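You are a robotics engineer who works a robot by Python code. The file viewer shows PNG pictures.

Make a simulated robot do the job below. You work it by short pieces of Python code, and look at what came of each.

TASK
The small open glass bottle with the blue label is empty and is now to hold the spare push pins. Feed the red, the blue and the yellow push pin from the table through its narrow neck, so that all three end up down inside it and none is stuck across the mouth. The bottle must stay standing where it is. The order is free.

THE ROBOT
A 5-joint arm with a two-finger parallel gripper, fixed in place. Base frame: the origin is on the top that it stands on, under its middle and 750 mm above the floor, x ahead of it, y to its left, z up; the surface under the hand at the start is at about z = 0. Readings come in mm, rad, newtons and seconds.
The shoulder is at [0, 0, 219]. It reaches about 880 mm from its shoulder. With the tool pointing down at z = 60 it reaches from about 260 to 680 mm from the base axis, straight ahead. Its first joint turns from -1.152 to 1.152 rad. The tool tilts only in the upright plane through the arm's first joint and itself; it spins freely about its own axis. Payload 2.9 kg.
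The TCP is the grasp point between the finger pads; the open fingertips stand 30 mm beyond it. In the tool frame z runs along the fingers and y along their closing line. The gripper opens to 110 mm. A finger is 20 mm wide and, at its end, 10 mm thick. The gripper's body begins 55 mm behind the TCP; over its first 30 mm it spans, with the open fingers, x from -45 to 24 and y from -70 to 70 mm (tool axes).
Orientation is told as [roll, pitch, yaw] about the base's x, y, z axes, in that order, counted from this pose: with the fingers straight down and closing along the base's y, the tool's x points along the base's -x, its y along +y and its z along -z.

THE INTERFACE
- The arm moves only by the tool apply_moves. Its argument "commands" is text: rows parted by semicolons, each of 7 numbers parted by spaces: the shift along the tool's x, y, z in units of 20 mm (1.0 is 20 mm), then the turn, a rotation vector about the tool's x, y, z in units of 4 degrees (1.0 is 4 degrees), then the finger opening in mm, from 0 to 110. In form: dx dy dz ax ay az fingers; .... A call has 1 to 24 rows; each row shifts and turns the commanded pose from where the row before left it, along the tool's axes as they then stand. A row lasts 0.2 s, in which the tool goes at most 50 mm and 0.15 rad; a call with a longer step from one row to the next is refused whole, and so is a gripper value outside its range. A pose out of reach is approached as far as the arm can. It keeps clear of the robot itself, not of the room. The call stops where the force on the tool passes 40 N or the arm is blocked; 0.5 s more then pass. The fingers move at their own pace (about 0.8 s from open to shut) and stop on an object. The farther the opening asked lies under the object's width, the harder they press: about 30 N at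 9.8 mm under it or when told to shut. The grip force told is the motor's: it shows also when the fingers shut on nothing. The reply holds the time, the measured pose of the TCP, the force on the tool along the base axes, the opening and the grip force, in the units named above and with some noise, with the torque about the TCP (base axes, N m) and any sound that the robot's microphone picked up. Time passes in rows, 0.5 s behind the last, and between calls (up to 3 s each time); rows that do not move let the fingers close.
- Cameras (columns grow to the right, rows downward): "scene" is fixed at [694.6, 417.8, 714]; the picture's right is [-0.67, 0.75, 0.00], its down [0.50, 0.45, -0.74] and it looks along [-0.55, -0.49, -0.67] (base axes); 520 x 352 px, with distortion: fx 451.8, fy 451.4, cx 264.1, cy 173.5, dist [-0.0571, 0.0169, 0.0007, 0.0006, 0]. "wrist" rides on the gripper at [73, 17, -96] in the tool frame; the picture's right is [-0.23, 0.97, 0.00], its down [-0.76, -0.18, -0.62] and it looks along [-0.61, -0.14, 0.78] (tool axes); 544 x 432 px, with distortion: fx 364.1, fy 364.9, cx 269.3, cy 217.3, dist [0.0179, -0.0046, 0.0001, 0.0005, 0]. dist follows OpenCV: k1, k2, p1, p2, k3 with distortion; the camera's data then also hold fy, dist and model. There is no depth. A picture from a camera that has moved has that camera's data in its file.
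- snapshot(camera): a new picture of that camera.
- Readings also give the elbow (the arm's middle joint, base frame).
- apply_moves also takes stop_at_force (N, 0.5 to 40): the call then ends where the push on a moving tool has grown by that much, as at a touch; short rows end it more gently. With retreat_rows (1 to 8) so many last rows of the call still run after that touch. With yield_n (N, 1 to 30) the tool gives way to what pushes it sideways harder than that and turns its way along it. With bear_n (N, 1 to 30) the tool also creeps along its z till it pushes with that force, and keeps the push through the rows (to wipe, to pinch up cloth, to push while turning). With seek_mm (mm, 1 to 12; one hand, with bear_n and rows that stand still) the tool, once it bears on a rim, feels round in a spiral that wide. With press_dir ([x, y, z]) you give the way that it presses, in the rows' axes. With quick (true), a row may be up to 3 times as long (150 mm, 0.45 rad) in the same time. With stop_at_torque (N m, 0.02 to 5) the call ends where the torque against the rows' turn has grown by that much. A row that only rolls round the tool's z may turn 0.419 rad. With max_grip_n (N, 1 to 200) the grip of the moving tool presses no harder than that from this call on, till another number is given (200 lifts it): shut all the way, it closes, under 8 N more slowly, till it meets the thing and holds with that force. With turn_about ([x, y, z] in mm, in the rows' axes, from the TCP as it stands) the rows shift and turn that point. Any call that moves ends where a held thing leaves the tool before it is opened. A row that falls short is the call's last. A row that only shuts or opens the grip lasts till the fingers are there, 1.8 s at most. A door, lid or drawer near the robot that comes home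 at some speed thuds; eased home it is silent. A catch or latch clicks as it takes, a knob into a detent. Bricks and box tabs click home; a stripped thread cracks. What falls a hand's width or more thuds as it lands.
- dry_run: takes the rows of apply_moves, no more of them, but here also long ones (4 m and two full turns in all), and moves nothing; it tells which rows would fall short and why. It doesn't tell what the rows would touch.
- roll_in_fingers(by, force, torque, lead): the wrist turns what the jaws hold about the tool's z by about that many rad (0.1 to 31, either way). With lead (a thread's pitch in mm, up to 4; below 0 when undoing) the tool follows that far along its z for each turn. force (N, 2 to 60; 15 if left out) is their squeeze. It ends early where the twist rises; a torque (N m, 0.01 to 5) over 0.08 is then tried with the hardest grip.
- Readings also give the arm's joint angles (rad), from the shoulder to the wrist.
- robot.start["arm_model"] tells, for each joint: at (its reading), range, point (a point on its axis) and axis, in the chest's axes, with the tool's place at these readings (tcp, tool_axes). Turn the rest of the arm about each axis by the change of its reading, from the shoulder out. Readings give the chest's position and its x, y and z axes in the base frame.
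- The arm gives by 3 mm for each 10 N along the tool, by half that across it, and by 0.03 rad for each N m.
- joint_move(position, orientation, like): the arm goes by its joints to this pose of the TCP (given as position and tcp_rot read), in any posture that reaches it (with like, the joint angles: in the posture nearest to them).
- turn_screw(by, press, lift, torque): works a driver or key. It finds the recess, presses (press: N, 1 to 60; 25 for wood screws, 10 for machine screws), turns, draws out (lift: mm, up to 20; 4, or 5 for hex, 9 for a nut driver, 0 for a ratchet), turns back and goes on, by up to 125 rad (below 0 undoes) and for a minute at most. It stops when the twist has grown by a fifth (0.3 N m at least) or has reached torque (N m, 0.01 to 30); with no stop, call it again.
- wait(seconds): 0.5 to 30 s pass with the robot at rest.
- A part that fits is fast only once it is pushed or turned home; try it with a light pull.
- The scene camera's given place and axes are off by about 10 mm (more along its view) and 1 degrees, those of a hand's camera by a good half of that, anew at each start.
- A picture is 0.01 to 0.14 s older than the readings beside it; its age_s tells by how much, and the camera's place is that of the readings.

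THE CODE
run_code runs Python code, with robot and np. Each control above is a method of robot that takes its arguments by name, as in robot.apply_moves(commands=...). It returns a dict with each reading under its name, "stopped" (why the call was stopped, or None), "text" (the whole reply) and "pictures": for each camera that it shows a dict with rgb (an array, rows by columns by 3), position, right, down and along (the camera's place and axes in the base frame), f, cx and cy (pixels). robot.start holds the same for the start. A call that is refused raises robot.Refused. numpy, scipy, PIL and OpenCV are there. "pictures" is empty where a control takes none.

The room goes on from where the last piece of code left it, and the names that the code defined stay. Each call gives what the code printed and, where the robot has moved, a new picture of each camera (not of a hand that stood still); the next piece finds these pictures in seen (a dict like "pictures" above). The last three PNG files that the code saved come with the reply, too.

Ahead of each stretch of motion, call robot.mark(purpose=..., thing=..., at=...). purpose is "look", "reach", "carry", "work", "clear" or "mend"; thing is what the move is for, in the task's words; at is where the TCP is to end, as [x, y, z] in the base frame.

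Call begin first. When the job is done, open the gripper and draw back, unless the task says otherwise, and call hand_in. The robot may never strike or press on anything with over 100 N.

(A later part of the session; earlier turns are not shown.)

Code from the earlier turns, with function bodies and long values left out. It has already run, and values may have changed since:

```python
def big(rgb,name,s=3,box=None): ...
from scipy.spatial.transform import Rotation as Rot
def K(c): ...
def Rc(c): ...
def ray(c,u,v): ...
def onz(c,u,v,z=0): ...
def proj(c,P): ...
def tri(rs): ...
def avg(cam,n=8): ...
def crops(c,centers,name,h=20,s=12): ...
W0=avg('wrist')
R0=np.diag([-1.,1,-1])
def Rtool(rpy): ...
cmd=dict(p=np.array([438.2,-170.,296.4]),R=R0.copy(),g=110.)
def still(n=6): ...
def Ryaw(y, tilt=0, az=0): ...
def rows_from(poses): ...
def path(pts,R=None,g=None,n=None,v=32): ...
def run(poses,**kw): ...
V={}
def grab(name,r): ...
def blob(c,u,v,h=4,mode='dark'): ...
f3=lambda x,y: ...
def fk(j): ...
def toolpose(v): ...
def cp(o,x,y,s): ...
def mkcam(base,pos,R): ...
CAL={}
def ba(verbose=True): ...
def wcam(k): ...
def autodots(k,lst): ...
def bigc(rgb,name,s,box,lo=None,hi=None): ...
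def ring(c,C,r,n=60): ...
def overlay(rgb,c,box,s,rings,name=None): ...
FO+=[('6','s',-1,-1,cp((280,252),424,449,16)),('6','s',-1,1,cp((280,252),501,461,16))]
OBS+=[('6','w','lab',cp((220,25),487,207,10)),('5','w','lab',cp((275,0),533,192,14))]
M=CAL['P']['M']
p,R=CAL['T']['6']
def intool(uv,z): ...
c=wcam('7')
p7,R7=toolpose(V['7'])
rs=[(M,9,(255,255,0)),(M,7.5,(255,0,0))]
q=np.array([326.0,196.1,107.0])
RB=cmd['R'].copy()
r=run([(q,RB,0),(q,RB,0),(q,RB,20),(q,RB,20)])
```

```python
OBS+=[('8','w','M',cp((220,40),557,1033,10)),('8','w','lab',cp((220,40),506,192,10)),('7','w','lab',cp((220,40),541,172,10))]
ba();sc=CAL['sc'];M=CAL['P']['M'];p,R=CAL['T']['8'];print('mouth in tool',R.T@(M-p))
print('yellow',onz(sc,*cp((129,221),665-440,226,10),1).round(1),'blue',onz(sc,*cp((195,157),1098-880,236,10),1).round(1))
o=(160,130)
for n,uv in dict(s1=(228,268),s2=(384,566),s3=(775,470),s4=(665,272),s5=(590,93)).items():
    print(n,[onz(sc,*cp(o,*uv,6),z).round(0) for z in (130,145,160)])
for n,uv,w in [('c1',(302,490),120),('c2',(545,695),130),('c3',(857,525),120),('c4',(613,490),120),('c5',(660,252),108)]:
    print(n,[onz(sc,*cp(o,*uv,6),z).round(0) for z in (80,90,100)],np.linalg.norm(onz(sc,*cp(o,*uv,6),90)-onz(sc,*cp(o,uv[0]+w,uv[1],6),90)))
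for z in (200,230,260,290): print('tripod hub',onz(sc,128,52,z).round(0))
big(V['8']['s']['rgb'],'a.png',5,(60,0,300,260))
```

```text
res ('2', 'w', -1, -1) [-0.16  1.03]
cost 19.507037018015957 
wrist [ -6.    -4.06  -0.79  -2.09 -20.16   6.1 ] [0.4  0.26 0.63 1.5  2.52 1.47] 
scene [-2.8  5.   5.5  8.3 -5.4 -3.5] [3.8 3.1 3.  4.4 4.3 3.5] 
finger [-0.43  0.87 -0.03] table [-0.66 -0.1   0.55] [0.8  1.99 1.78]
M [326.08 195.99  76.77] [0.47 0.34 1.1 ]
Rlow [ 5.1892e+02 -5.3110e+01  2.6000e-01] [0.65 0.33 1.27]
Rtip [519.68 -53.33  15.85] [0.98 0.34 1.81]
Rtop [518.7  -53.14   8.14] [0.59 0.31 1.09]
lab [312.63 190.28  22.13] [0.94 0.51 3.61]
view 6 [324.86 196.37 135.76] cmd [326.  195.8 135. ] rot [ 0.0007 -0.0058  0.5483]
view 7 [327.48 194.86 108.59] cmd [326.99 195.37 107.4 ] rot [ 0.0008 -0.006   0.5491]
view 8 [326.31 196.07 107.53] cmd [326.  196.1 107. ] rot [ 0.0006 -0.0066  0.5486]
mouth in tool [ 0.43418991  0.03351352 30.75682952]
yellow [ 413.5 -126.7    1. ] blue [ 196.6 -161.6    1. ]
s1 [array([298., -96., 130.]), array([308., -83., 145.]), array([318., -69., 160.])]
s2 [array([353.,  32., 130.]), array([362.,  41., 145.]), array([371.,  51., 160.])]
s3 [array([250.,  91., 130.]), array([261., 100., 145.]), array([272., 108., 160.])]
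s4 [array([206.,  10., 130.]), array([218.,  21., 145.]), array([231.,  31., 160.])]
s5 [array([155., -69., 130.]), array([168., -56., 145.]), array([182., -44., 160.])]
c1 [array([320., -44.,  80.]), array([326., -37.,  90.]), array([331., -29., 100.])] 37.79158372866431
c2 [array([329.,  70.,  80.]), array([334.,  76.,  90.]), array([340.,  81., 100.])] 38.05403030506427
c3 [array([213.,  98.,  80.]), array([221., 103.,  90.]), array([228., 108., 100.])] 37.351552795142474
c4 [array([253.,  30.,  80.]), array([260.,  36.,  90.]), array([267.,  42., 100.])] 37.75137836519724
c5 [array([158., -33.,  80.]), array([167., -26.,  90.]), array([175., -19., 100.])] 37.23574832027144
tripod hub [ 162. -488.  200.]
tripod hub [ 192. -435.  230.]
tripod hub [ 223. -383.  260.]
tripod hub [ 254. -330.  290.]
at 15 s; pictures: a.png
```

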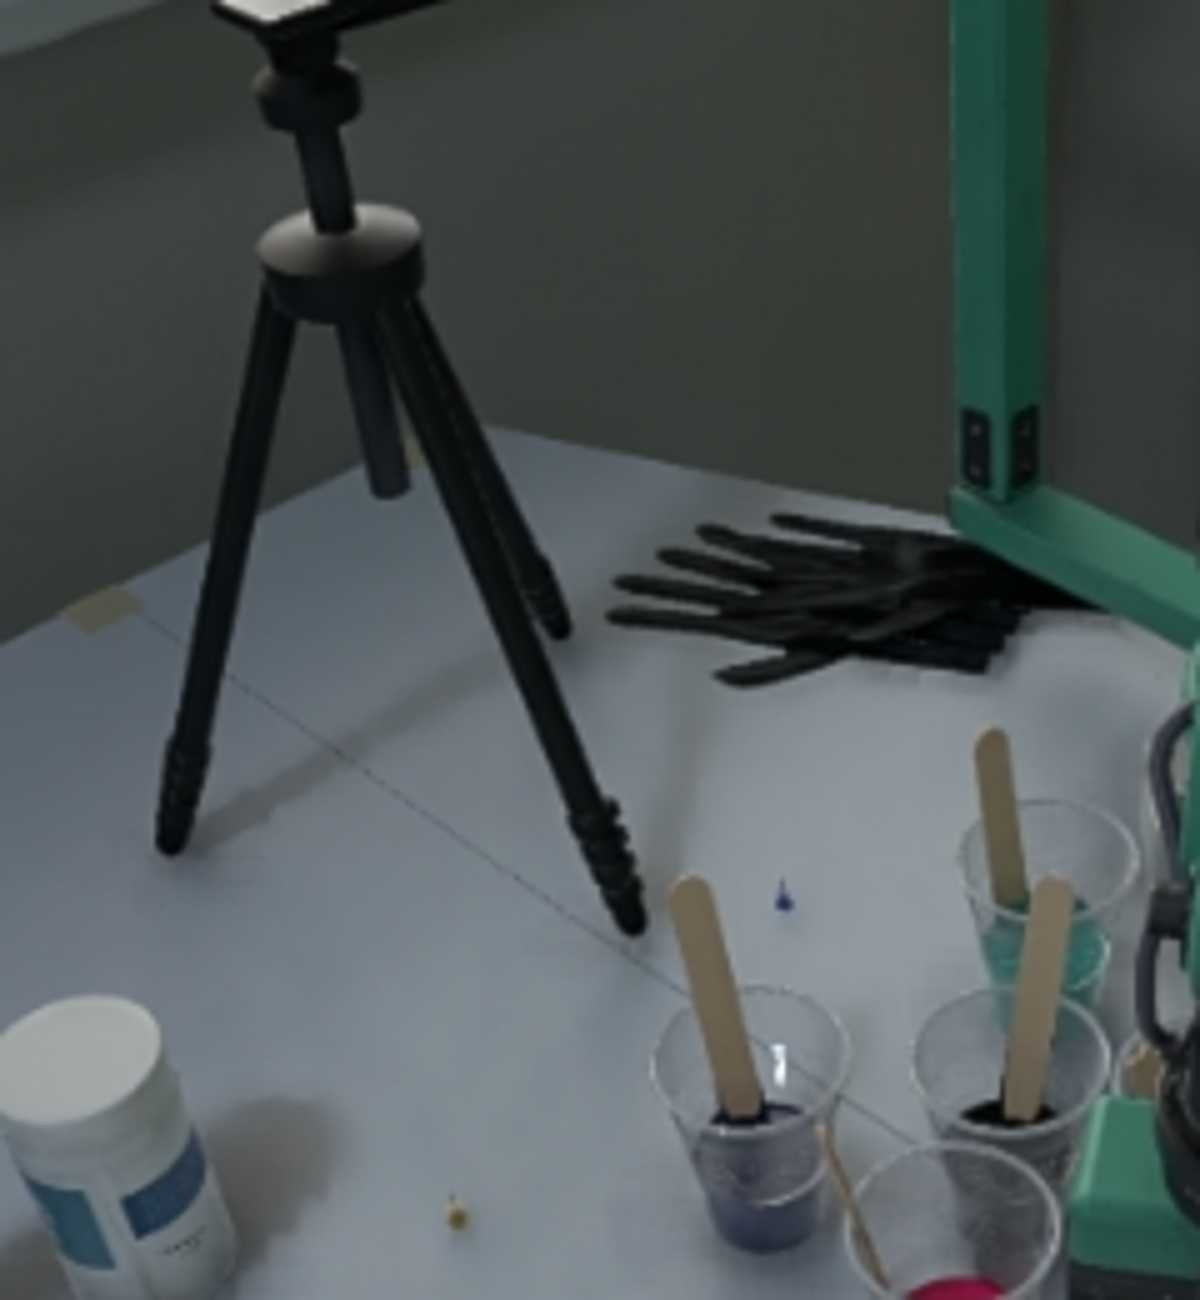

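```python
Y=np.array([413.5,-126.7])
ps=path([(326,196,240),(390,120,240),(420,-60,260),(413.5,-126.7,260),(413.5,-126.7,130)],R=Ryaw(-1.0),g=20,n=20)
for q,Q,g in ps: print(q.round(0),round(Rot.from_matrix(Q@R0.T).as_euler('xyz')[2],2),end=' | ')
d=robot.dry_run(commands=rows_from(ps));print(d['text'])
if 'every row' in d['text']:
    robot.mark(purpose='reach',thing='yellow push pin',at=[413.5,-126.7,33.4])
    r=run(ps);grab('9',r)
    c=wcam('9');uv=proj(c,[*Y,4])[0];print(uv)
    b=(int(uv[0])-25,int(uv[1])-25,int(uv[0])+25,int(uv[1])+25);print(b);bigc(V['9']['w']['rgb'],'a.png',16,b)
```

```text
[326. 196. 111.] 0.54 | [326. 196. 121.] 0.51 | [327. 194. 136.] 0.46 | [330. 190. 156.] 0.39 | [336. 180. 179.] 0.31 | [346. 163. 200.] 0.22 | [357. 138. 216.] 0.11 | [369. 109. 228.] 0.0 | [379.  76. 236.] -0.11 | [389.  42. 241.] -0.23 | [398.   7. 243.] -0.34 | [404. -28. 241.] -0.45 | [409. -61. 235.] -0.56 | [412. -90. 223.] -0.67 | [ 414. -110.  203.] -0.76 | [ 414. -121.  180.] -0.84 | [ 414. -125.  159.] -0.91 | [ 414. -126.  144.] -0.96 | [ 414. -127.  134.] -0.99 | [ 414. -127.  130.] -1.0 | every row is in reach
clock: 19.7
position: [414.4, -128.9, 129.9]
tcp_rot: [-0.001, 0.0, -1.001]
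force: [0.0, 0.3, -0.1]
ft_torque: [-0.02, 0.01, -0.05]
grip_width: 20.2
grasp_force: 0.1
joint angles: [0.298, 0.377, 0.0, 1.88, 0.0, 0.885, 0.702]
elbow: [143.2, -43.8, 523.9]
joints allow a turn about the tool's z of: [2.269, -3.665]
chest position: [-0.2, -0.8, 219.1]
chest axes: [[1.0, 0.0, 0.0], [0.0, 1.0, 0.0], [0.0, 0.0, 1.0]]
stopped None cmd [ 413.5 -126.7  130. ]
[270.80535443  62.11341151]
(245, 37, 295, 87)
at 20 s; pictures: scene, wrist, a.png
```

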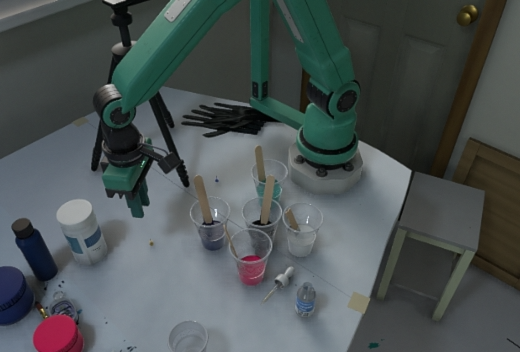

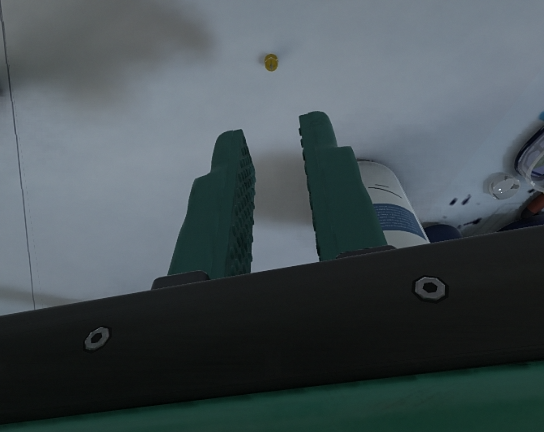

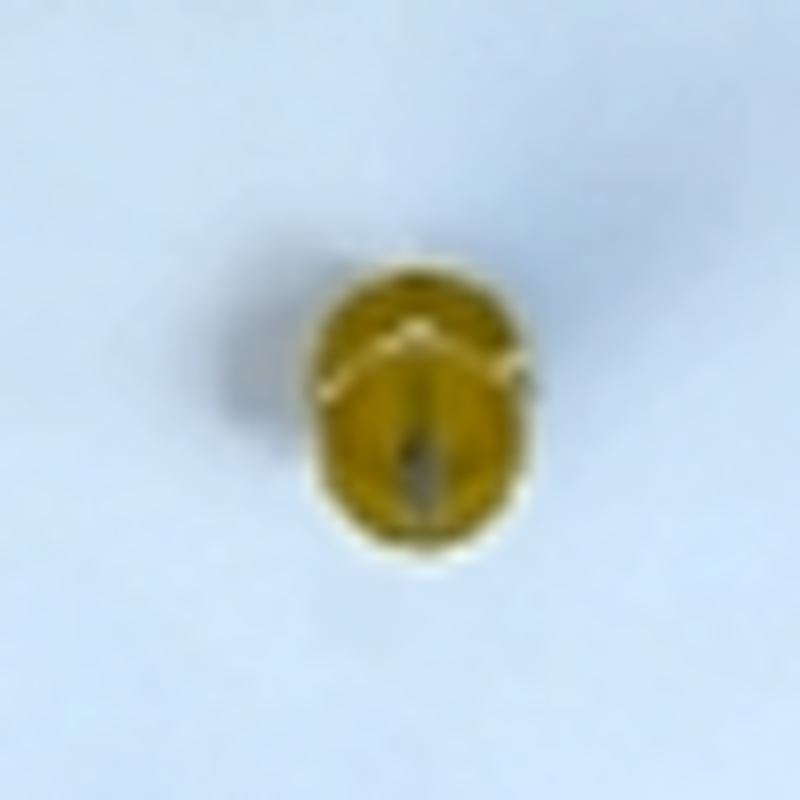

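```python
OBS+=[('9','w','Ytop',cp((245,37),422,445,16)),('9','w','Ylow',cp((245,37),420,378,16)),('0','s','Ylow',cp((129,221),225,226,10))]
autodots('9',[('d7',5)])
ba(False);p,R=CAL['T']['9'];c=CAL['cams']['9','w']
Yp=onz(c,*cp((245,37),422,445,16),8.2);print(Yp,CAL['P']['Ylow'],p,CAL['x'][:6])
tgt=np.array([Yp[0],Yp[1],33.0])
q=cmd['p']+(tgt-p)
robot.mark(purpose='reach',thing='yellow push pin',at=[float(x) for x in tgt.round(1)])
r=run(path([(q[0],q[1],90),q],v=22));grab('10',r)
bigc(V['10']['w']['rgb'],'a.png',12,(225,90,335,200));
```

```text
d7 [453.1 201.2] (452.68, 201.6)
[ 413.54572817 -126.4558249     8.2       ] [ 413.43240529 -126.15394639    1.52462664] [ 414.96309268 -127.86543554  130.14214772] [ -6.02193051  -4.05191411  -0.86326153  -2.06865507 -19.72812903
   6.07346629]
clock: 21.4
position: [413.0, -124.4, 33.9]
tcp_rot: [-0.001, 0.0, -1.001]
force: [0.3, -0.2, 0.4]
ft_torque: [-0.02, 0.02, -0.04]
grip_width: 20.2
grasp_force: 0.1
joint angles: [0.291, 0.564, 0.0, 1.943, 0.0, 0.635, 0.71]
elbow: [197.9, -58.5, 491.3]
joints allow a turn about the tool's z of: [2.269, -3.665]
chest position: [-0.2, -0.8, 219.1]
chest axes: [[1.0, 0.0, 0.0], [0.0, 1.0, 0.0], [0.0, 0.0, 1.0]]
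stopped None cmd [ 412.1 -125.3   32.9]
at 21 s; pictures: scene, wrist, a.png
```

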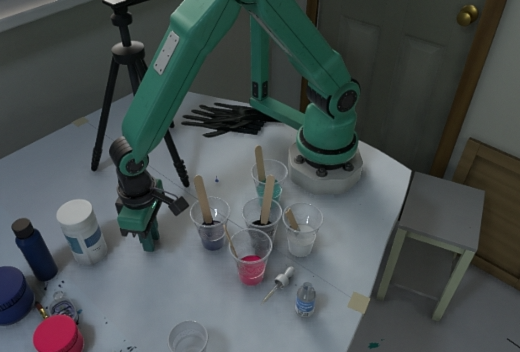

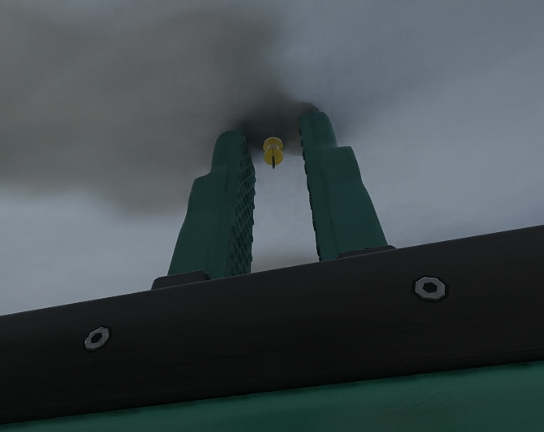

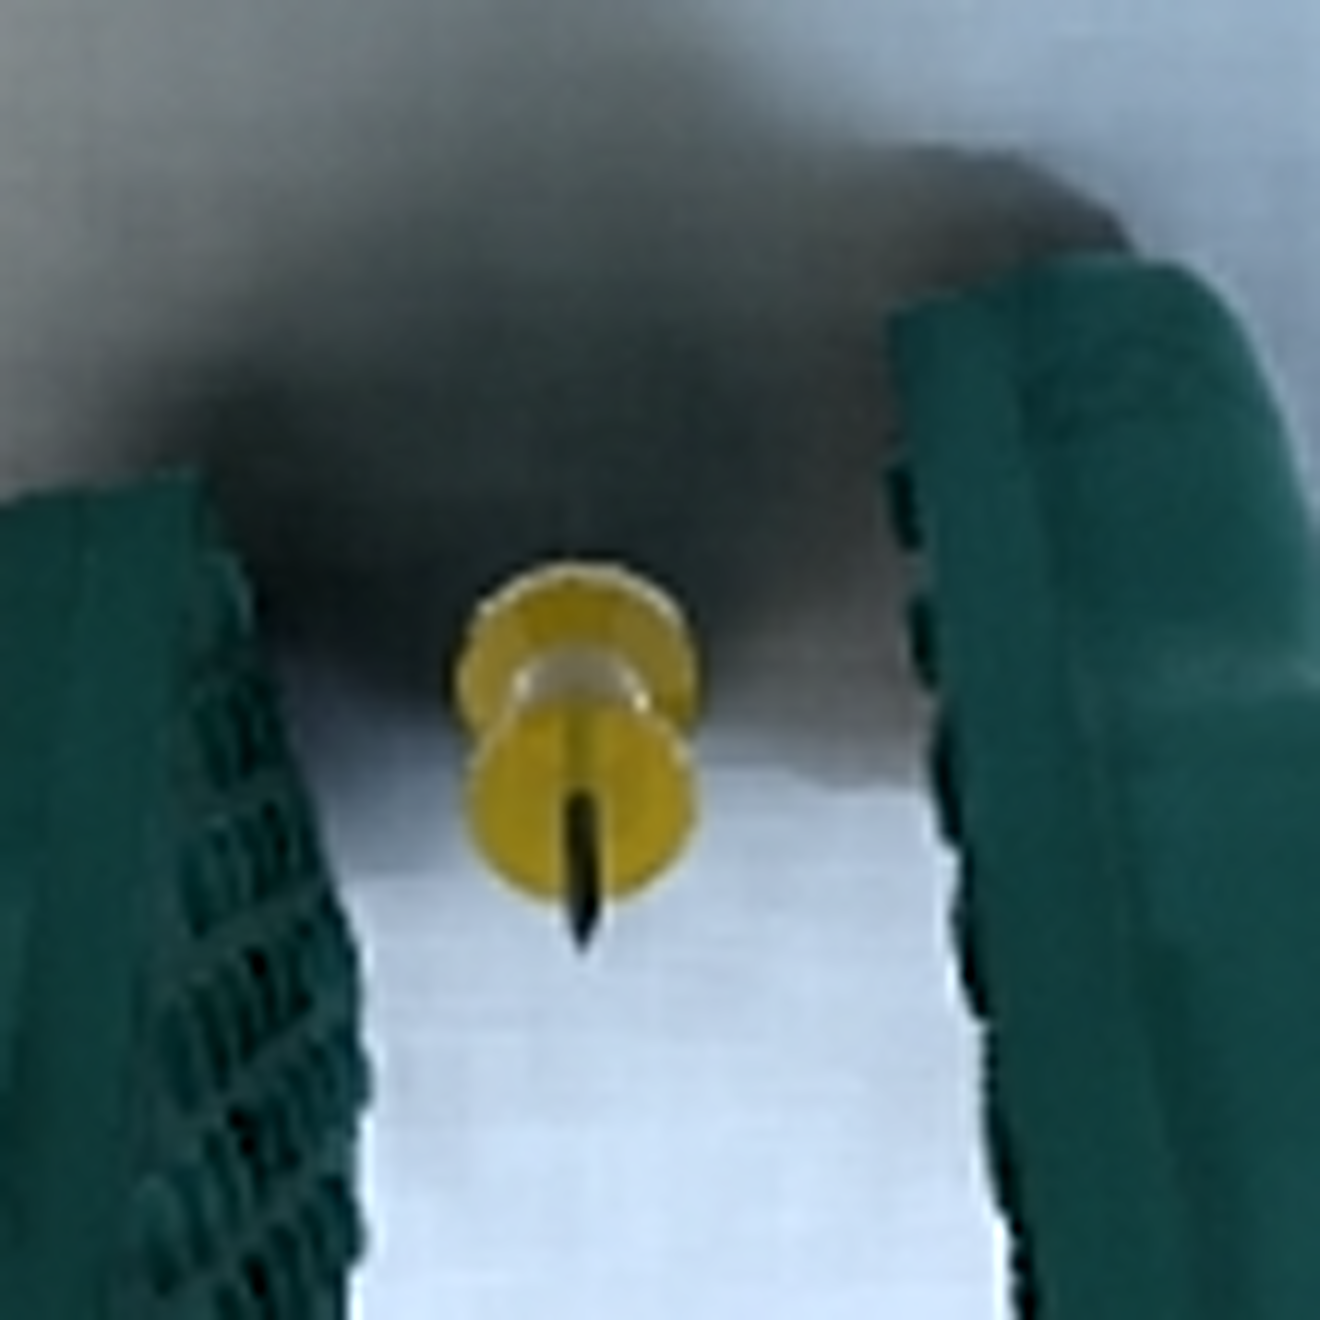

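```python
p,R=toolpose(V['10']);pt=intool(cp((225,90),581,797,12),p[2]-8.2);print(p,pt)
q=cmd['p']+R@np.array([pt[0]*.7,pt[1],p[2]-33.2]);RY=cmd['R'].copy()
robot.mark(purpose='reach',thing='yellow push pin',at=[413.5,-126.5,33.2])
r=run([(q,RY,20),(q,RY,20),(q,RY,0),(q,RY,0)]);grab('11',r)
bigc(V['11']['w']['rgb'],'a.png',12,(225,90,335,200));
```

```text
[ 413.76421079 -124.90860206   33.77441805] [-2.16498605 -1.47975041 25.57441805]
clock: 23.7
position: [412.6, -126.2, 32.8]
tcp_rot: [-0.002, -0.001, -1.002]
force: [-0.2, 0.5, 0.3]
mean force: [-0.15, -0.07, 0.14]
ft_torque: [0.0, 0.02, -0.02]
grip_width: 6.3
grasp_force: 8.0
joint angles: [0.297, 0.564, 0.0, 1.944, 0.0, 0.634, 0.705]
elbow: [198.5, -61.0, 491.5]
joints allow a turn about the tool's z of: [2.269, -3.665]
chest position: [-0.2, -0.8, 219.1]
chest axes: [[1.0, 0.0, 0.0], [0.0, 1.0, 0.0], [0.0, 0.0, 1.0]]
stopped None cmd [ 411.7 -127.4   32.3]
at 24 s; pictures: scene, wrist, a.png
```

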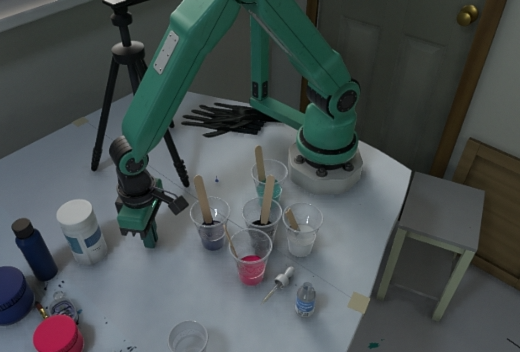

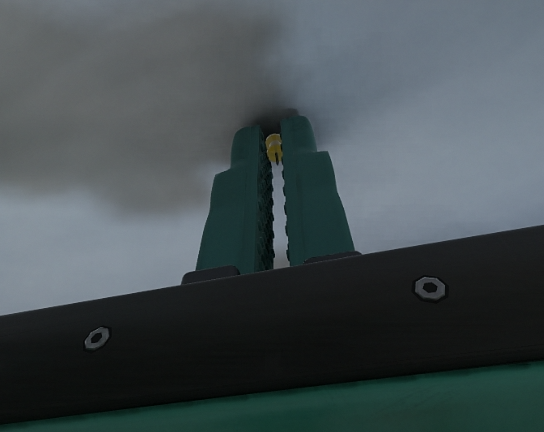

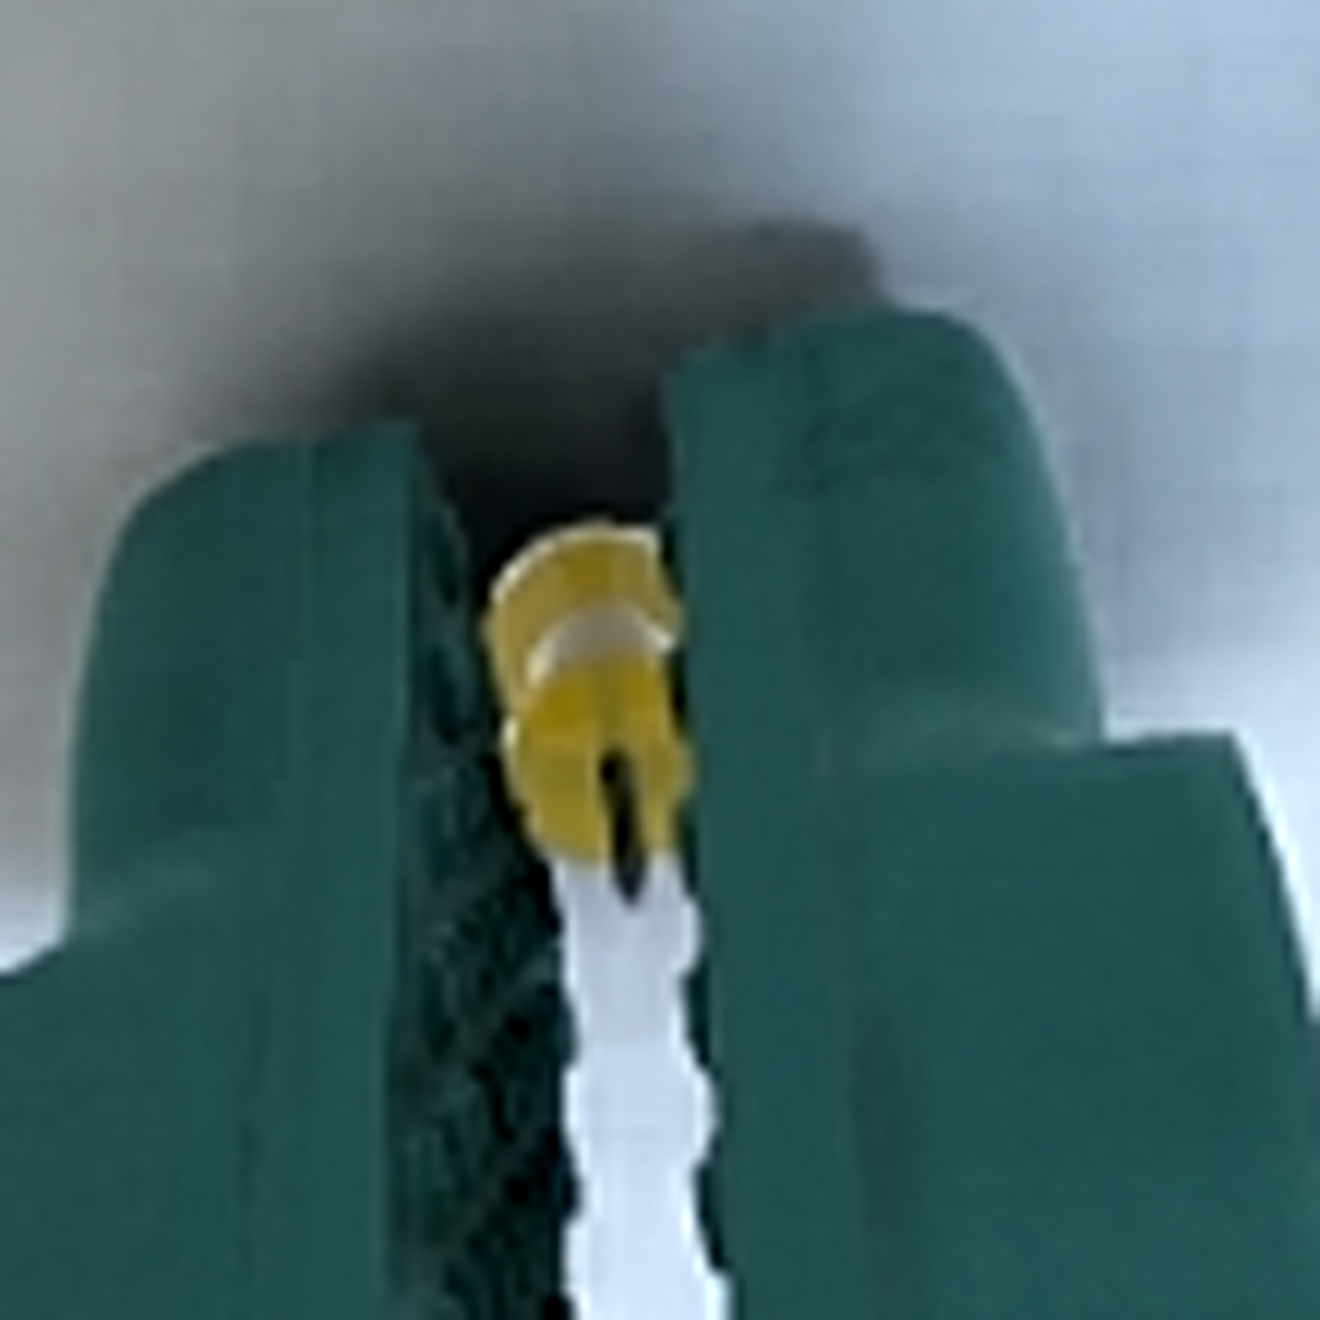

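```python
x,y=cmd['p'][:2]
ps=path([(x,y,230),(x,y,250),(420,-40,250),(390,120,240),(326,196,250),(326,196,122)],R=Ryaw(0.55),g=0,n=22)
for q,Q,g in ps: print(q.round(0),round(Rot.from_matrix(Q@R0.T).as_euler('xyz')[2],2),end=' | ')
robot.mark(purpose='carry',thing='yellow push pin',at=[326,196,107.5])
r=run(ps);grab('12',r)
def mouthview(k):
    c=wcam(k);p,R=toolpose(V[k]);print('tcp',p.round(2),'mouth in tool',(R.T@(M-p)).round(2))
    overlay(V[k]['w']['rgb'],c,(235,85,320,185),12,[(M,9,(255,255,0)),(M,7.5,(255,0,0))],'b.png');bigc(V[k]['s']['rgb'],'c.png',12,(280,252,335,325))
mouthview('12')
```

```text
[ 412. -127.   36.] -0.99 | [ 412. -127.   45.] -0.96 | [ 412. -127.   61.] -0.92 | [ 412. -127.   82.] -0.86 | [ 412. -127.  107.] -0.8 | [ 412. -125.  136.] -0.72 | [ 412. -121.  168.] -0.63 | [ 412. -109.  200.] -0.53 | [410. -82. 225.] -0.43 | [406. -46. 236.] -0.33 | [400.  -9. 240.] -0.23 | [392.  29. 240.] -0.12 | [383.  66. 238.] -0.02 | [372. 100. 232.] 0.08 | [360. 132. 224.] 0.18 | [348. 158. 210.] 0.27 | [338. 178. 192.] 0.35 | [331. 189. 170.] 0.41 | [328. 194. 151.] 0.47 | [326. 196. 135.] 0.51 | [326. 196. 125.] 0.54 | [326. 196. 122.] 0.55 | clock: 28.6
position: [325.7, 196.8, 121.4]
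tcp_rot: [-0.001, 0.004, 0.553]
force: [-0.4, -0.4, -0.5]
ft_torque: [0.01, -0.02, 0.0]
grip_width: 6.2
grasp_force: 7.9
joint angles: [-0.543, 0.265, 0.0, 2.077, 0.0, 0.803, -0.01]
elbow: [99.3, 60.0, 538.9]
joints allow a turn about the tool's z of: [2.967, -2.967]
chest position: [-0.2, -0.8, 219.1]
chest axes: [[1.0, 0.0, 0.0], [0.0, 1.0, 0.0], [0.0, 0.0, 1.0]]
stopped None cmd [326. 196. 122.]
tcp [325.83 196.41 121.22] mouth in tool [-0.15 -0.49 44.45]
at 29 s; pictures: scene, wrist, b.png, c.png
```

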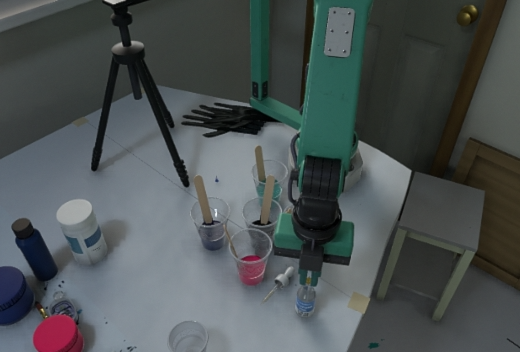

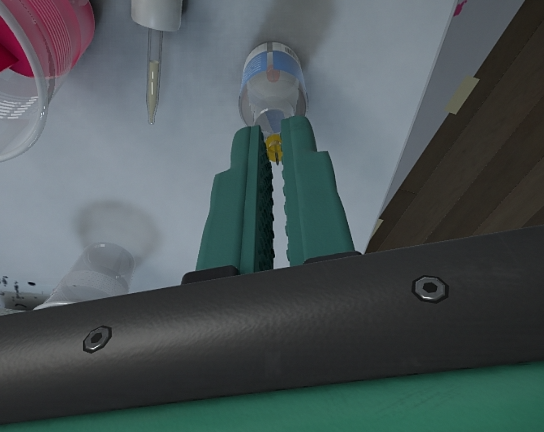

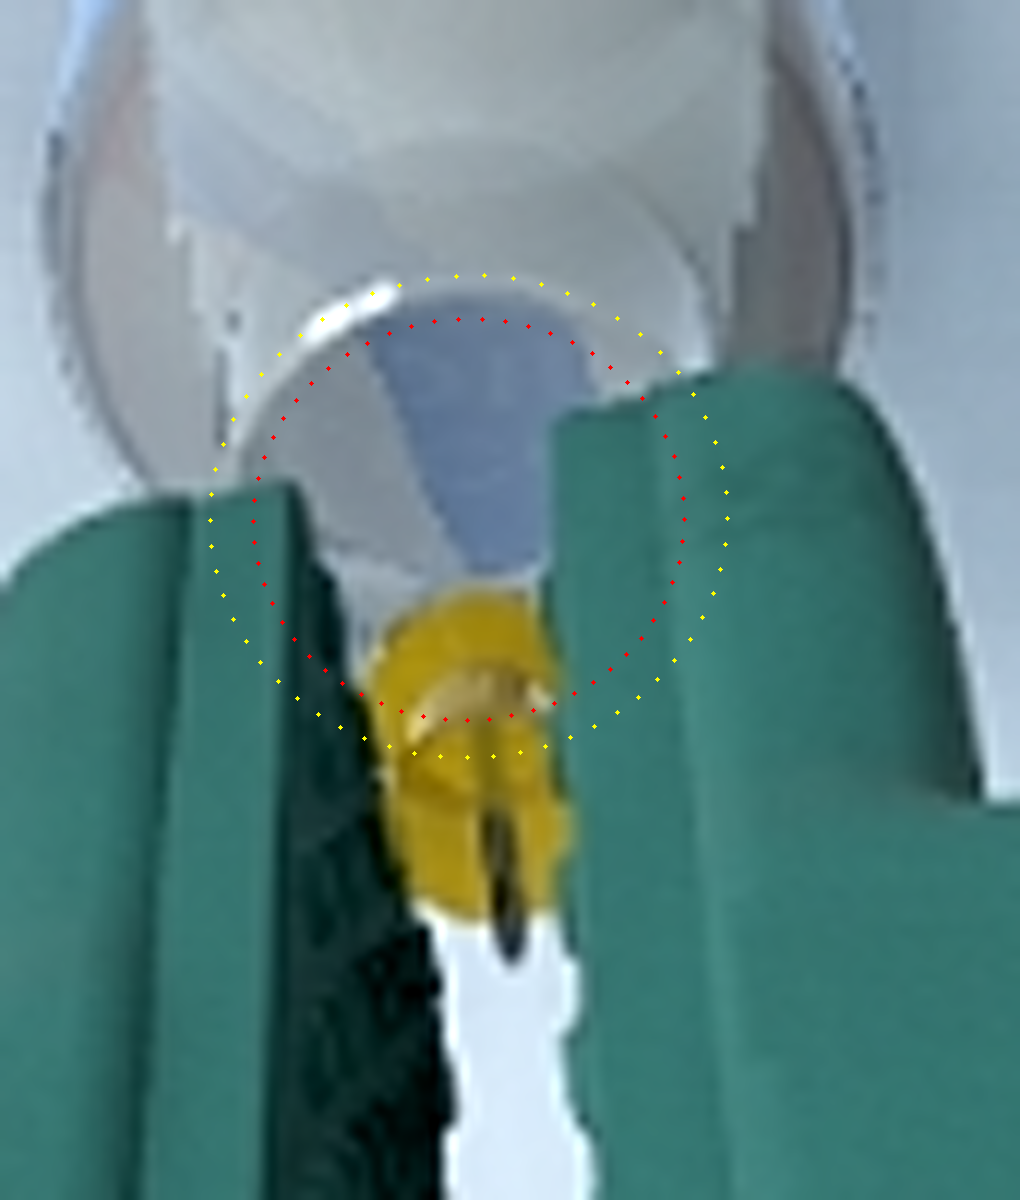

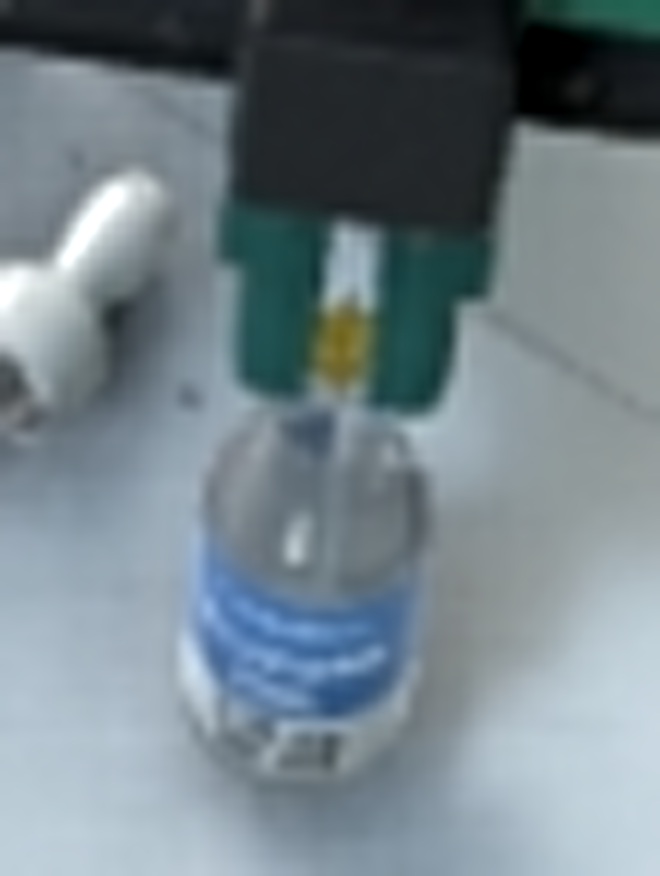

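```python
p,R=toolpose(V['12']);q=cmd['p']+R@np.array([0.7,0,13.6])
robot.mark(purpose='carry',thing='yellow push pin',at=[325.5,196,107.6])
r=run(path([q],n=4),stop_at_force=3);grab('13',r);mouthview('13')
```

```text
clock: 29.8
position: [325.9, 196.3, 108.7]
tcp_rot: [-0.001, 0.005, 0.551]
force: [-0.9, 0.0, 0.2]
ft_torque: [0.0, 0.02, -0.01]
grip_width: 6.2
grasp_force: 7.3
joint angles: [-0.543, 0.291, 0.0, 2.089, 0.0, 0.764, -0.01]
elbow: [108.6, 65.0, 533.7]
joints allow a turn about the tool's z of: [2.967, -2.967]
chest position: [-0.2, -0.8, 219.1]
chest axes: [[1.0, 0.0, 0.0], [0.0, 1.0, 0.0], [0.0, 0.0, 1.0]]
stopped None cmd [325.4 195.6 108.4]
tcp [326.37 196.21 108.69] mouth in tool [ 2.100e-01 -2.000e-02  3.192e+01]
at 30 s; pictures: scene, wrist, b.png, c.png
```

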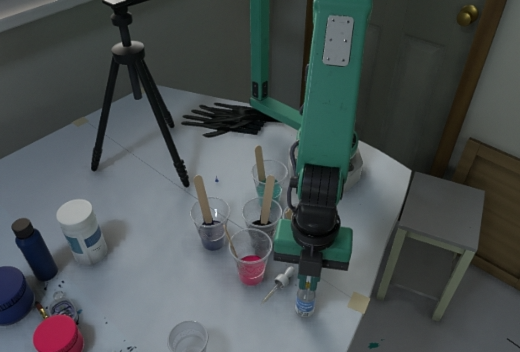

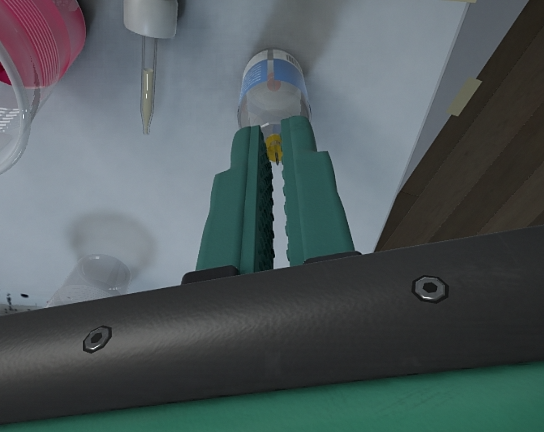

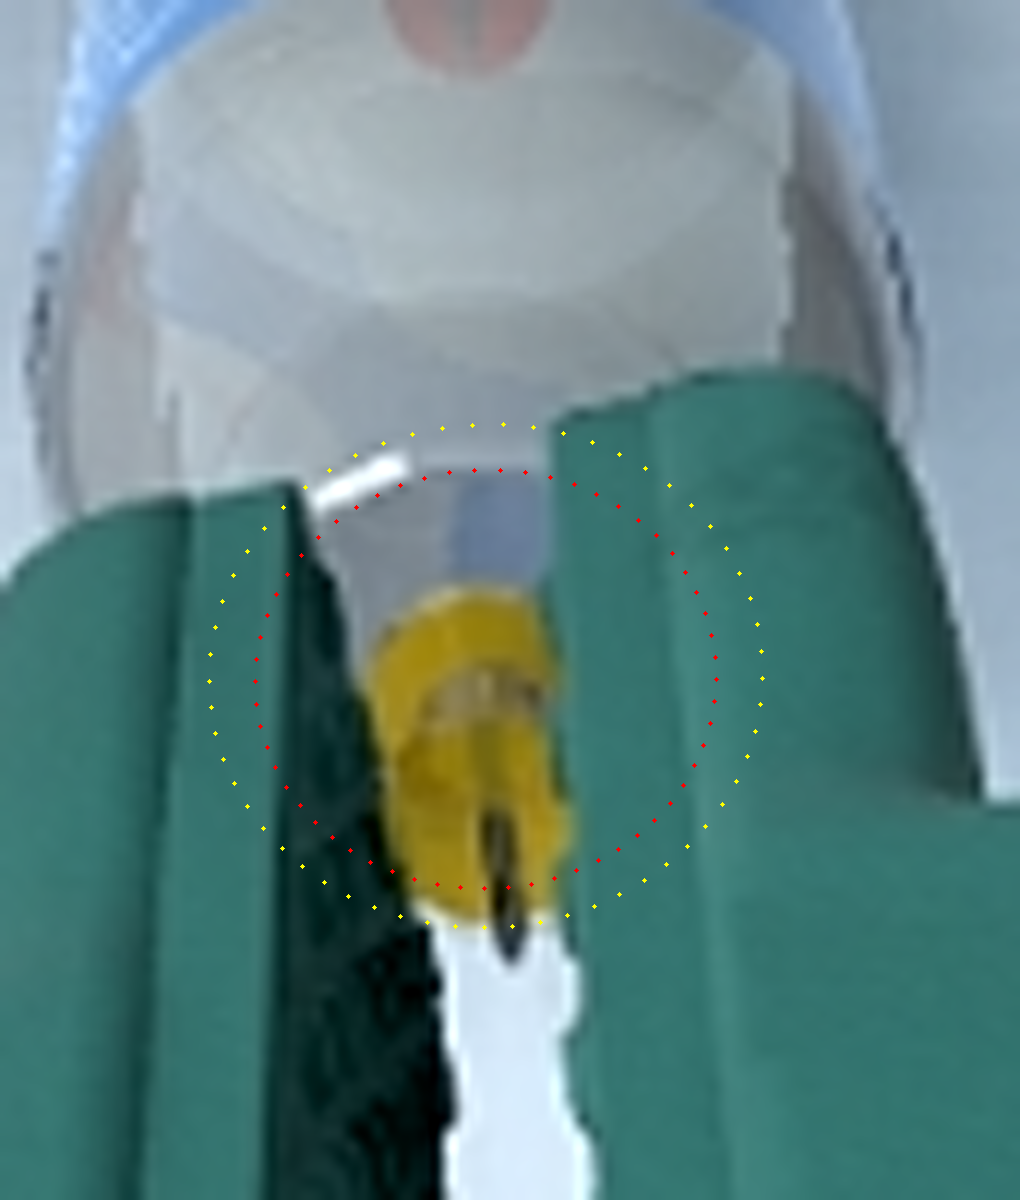

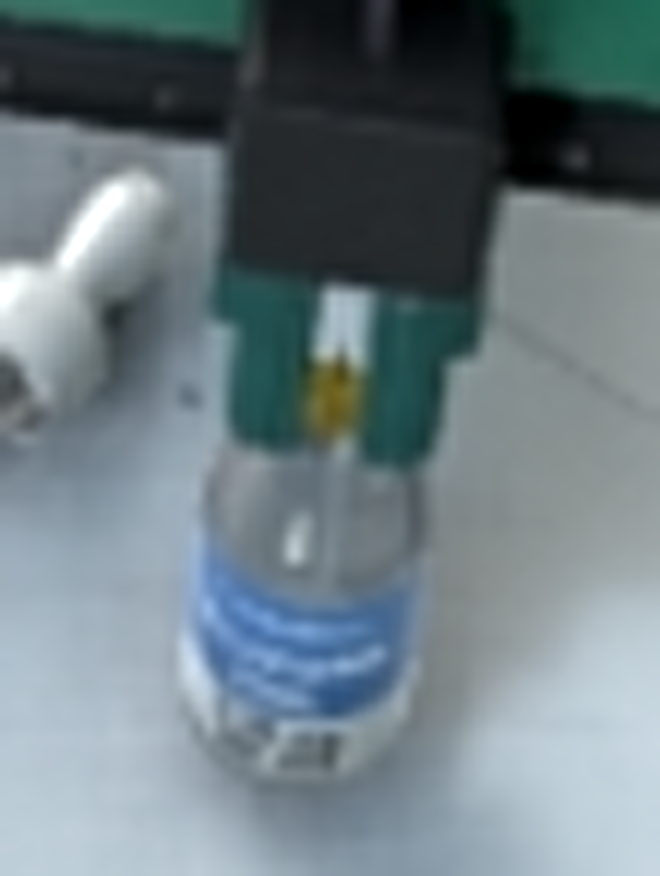

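```python
robot.mark(purpose='clear',thing='yellow push pin',at=[326,196,108.5])
q=cmd['p'].copy();RB=cmd['R'].copy()
r=run([(q,RB,20),(q,RB,20)]);grab('14',r)
bigc(V['14']['w']['rgb'],'a.png',10,(220,40,330,190));
B=np.array([196.6,-161.6])
for yaw in (-0.25,-1.7):
    Q=Ryaw(yaw)
    ps=[(np.array([326,196,230.]),RB,20),(np.array([300,0,230.]),Ryaw((yaw+.55)/2),20)]+[(np.array([*B,z]),Q,20) for z in (230,200,170,140,110,80,50,33)]
    print(yaw,robot.dry_run(commands=rows_from(ps))['text'])
```

```text
clock: 30.5
position: [326.2, 196.7, 108.8]
tcp_rot: [-0.001, -0.003, 0.551]
force: [0.1, 1.0, -0.8]
mean force: [0.07, 0.07, -0.38]
ft_torque: [0.0, 0.01, -0.01]
grip_width: 20.4
grasp_force: 0.1
joint angles: [-0.543, 0.29, 0.0, 2.096, 0.0, 0.754, -0.01]
elbow: [106.3, 62.6, 531.9]
joints allow a turn about the tool's z of: [2.967, -2.967]
chest position: [-0.2, -0.8, 219.1]
chest axes: [[1.0, 0.0, 0.0], [0.0, 1.0, 0.0], [0.0, 0.0, 1.0]]
stopped None cmd [325.4 195.6 108.4]
-0.25 every row is in reach
-1.7 every row is in reach
at 31 s; pictures: scene, wrist, a.png
```

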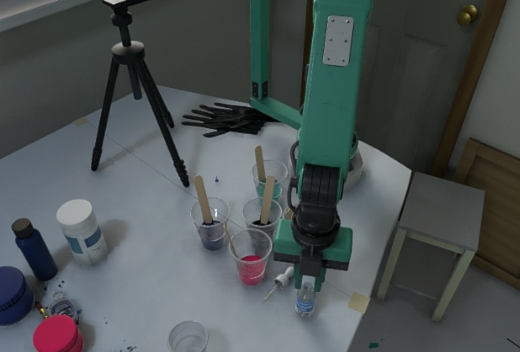

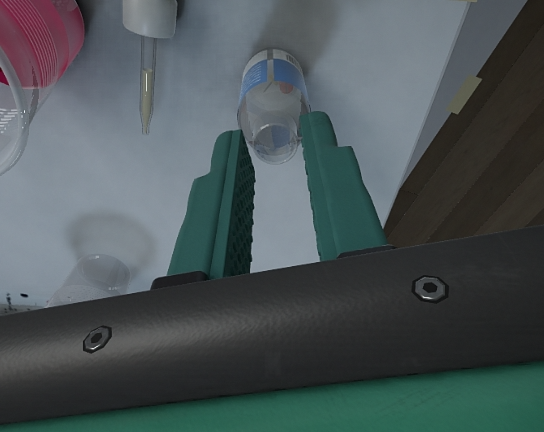

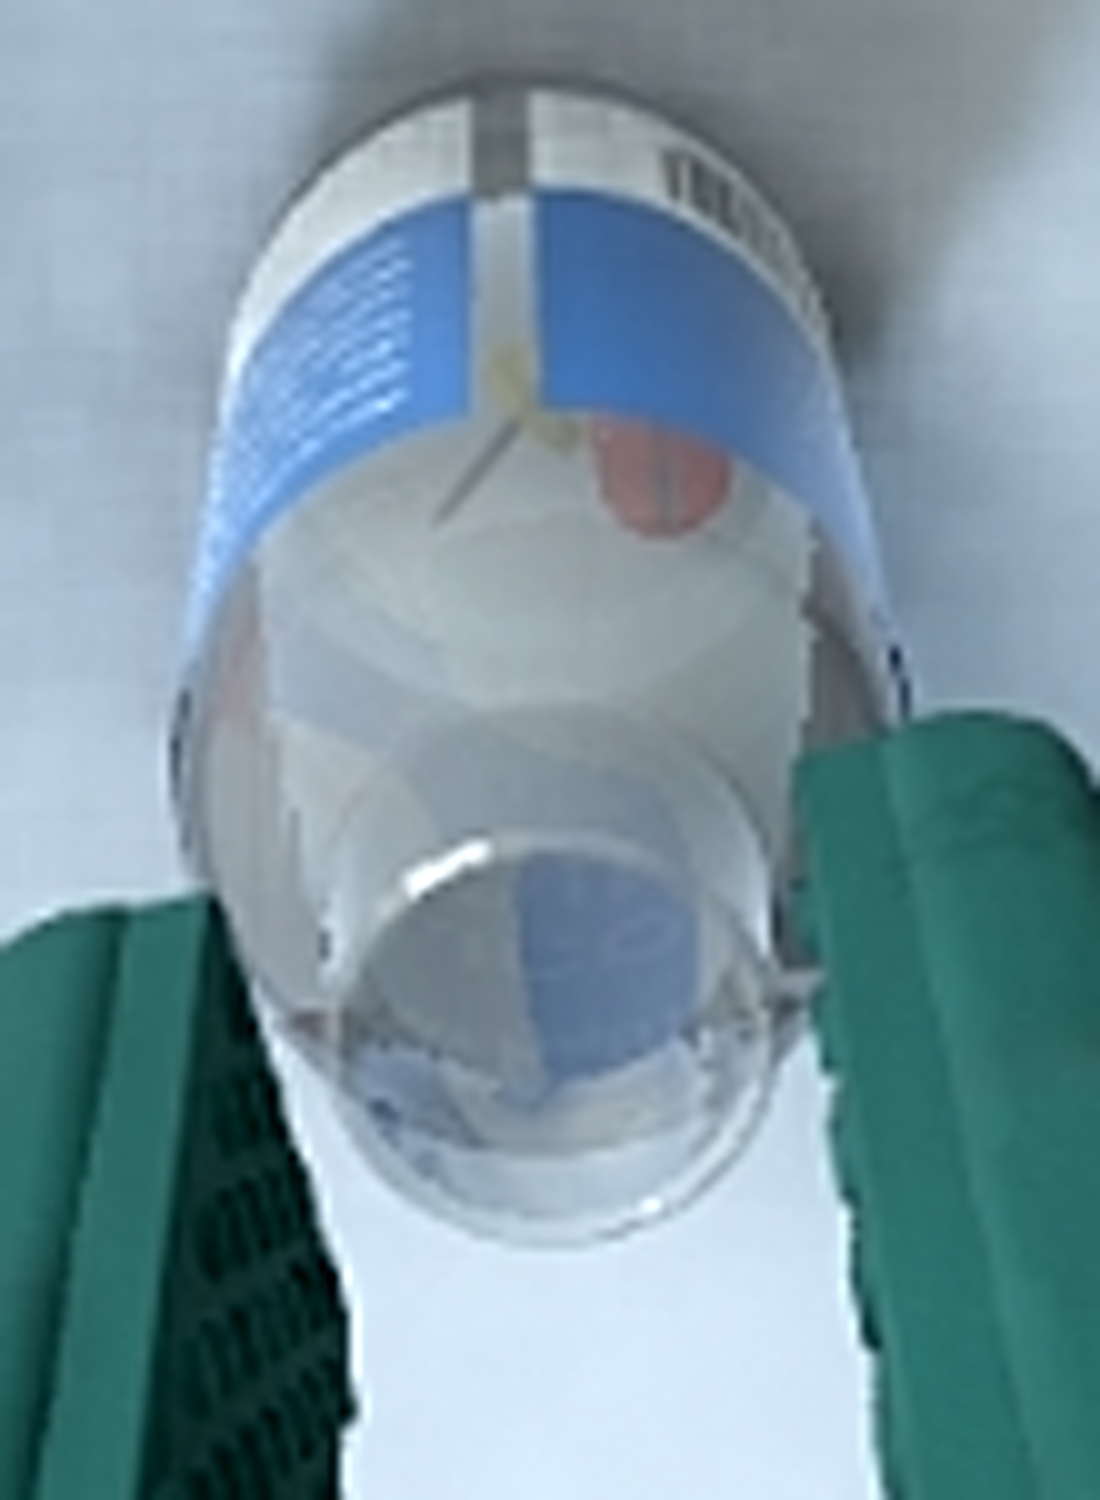

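```python
x,y=cmd['p'][:2]
ps=path([(x,y,250),(330,130,240),(300,-70,250),(B[0],B[1],260),(B[0],B[1],250),(B[0],B[1],130)],R=Ryaw(-1.75),g=20,n=24)
for q,Q,g in ps: print(q.round(0),round(np.hypot(*q[:2])),round(Rot.from_matrix(Q@R0.T).as_euler('xyz')[2],2),end=' | ')
d=robot.dry_run(commands=rows_from(ps));print(d['text'])
if 'every row' in d['text']:
    robot.mark(purpose='reach',thing='blue push pin',at=[196.6,-161.6,33.2])
    r=run(ps);grab('15',r)
    c=wcam('15');uv=proj(c,[*B,4])[0];print(uv)
    b=(int(uv[0])-25,int(uv[1])-25,int(uv[0])+25,int(uv[1])+25);print(b);bigc(V['15']['w']['rgb'],'a.png',16,b)
    big(V['15']['s']['rgb'],'b.png',5,(100,0,340,260))
```

```text
[325. 196. 111.] 380 0.54 | [325. 195. 119.] 380 0.5 | [325. 195. 132.] 379 0.45 | [325. 192. 149.] 378 0.38 | [325. 187. 169.] 375 0.29 | [325. 175. 190.] 369 0.19 | [323. 156. 208.] 358 0.08 | [319. 130. 221.] 344 -0.05 | [313. 100. 230.] 329 -0.18 | [306.  69. 237.] 313 -0.32 | [297.  37. 241.] 299 -0.46 | [286.   5. 244.] 286 -0.6 | [274. -27. 246.] 275 -0.74 | [260. -58. 246.] 267 -0.88 | [246. -87. 245.] 261 -1.02 | [ 231. -114.  241.] 257 -1.15 | [ 216. -137.  232.] 256 -1.28 | [ 204. -153.  214.] 255 -1.39 | [ 199. -159.  191.] 255 -1.49 | [ 197. -161.  171.] 255 -1.58 | [ 197. -162.  154.] 255 -1.65 | [ 197. -162.  141.] 254 -1.7 | [ 197. -162.  133.] 254 -1.74 | [ 197. -162.  130.] 254 -1.75 | every row is in reach
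clock: 36.0
position: [196.8, -162.1, 128.9]
tcp_rot: [0.0, 0.002, -1.751]
force: [-0.5, 0.3, -1.1]
ft_torque: [-0.02, 0.0, -0.02]
grip_width: 20.4
grasp_force: 0.1
joint angles: [0.688, -0.079, 0.0, 2.473, 0.0, 0.75, 1.063]
elbow: [4.0, -3.3, 560.1]
joints allow a turn about the tool's z of: [1.92, -4.014]
chest position: [-0.2, -0.8, 219.1]
chest axes: [[1.0, 0.0, 0.0], [0.0, 1.0, 0.0], [0.0, 0.0, 1.0]]
stopped None cmd [ 196.6 -161.6  130. ]
[271.93794973  65.66664766]
(246, 40, 296, 90)
at 36 s; pictures: scene, wrist, a.png, b.png
```

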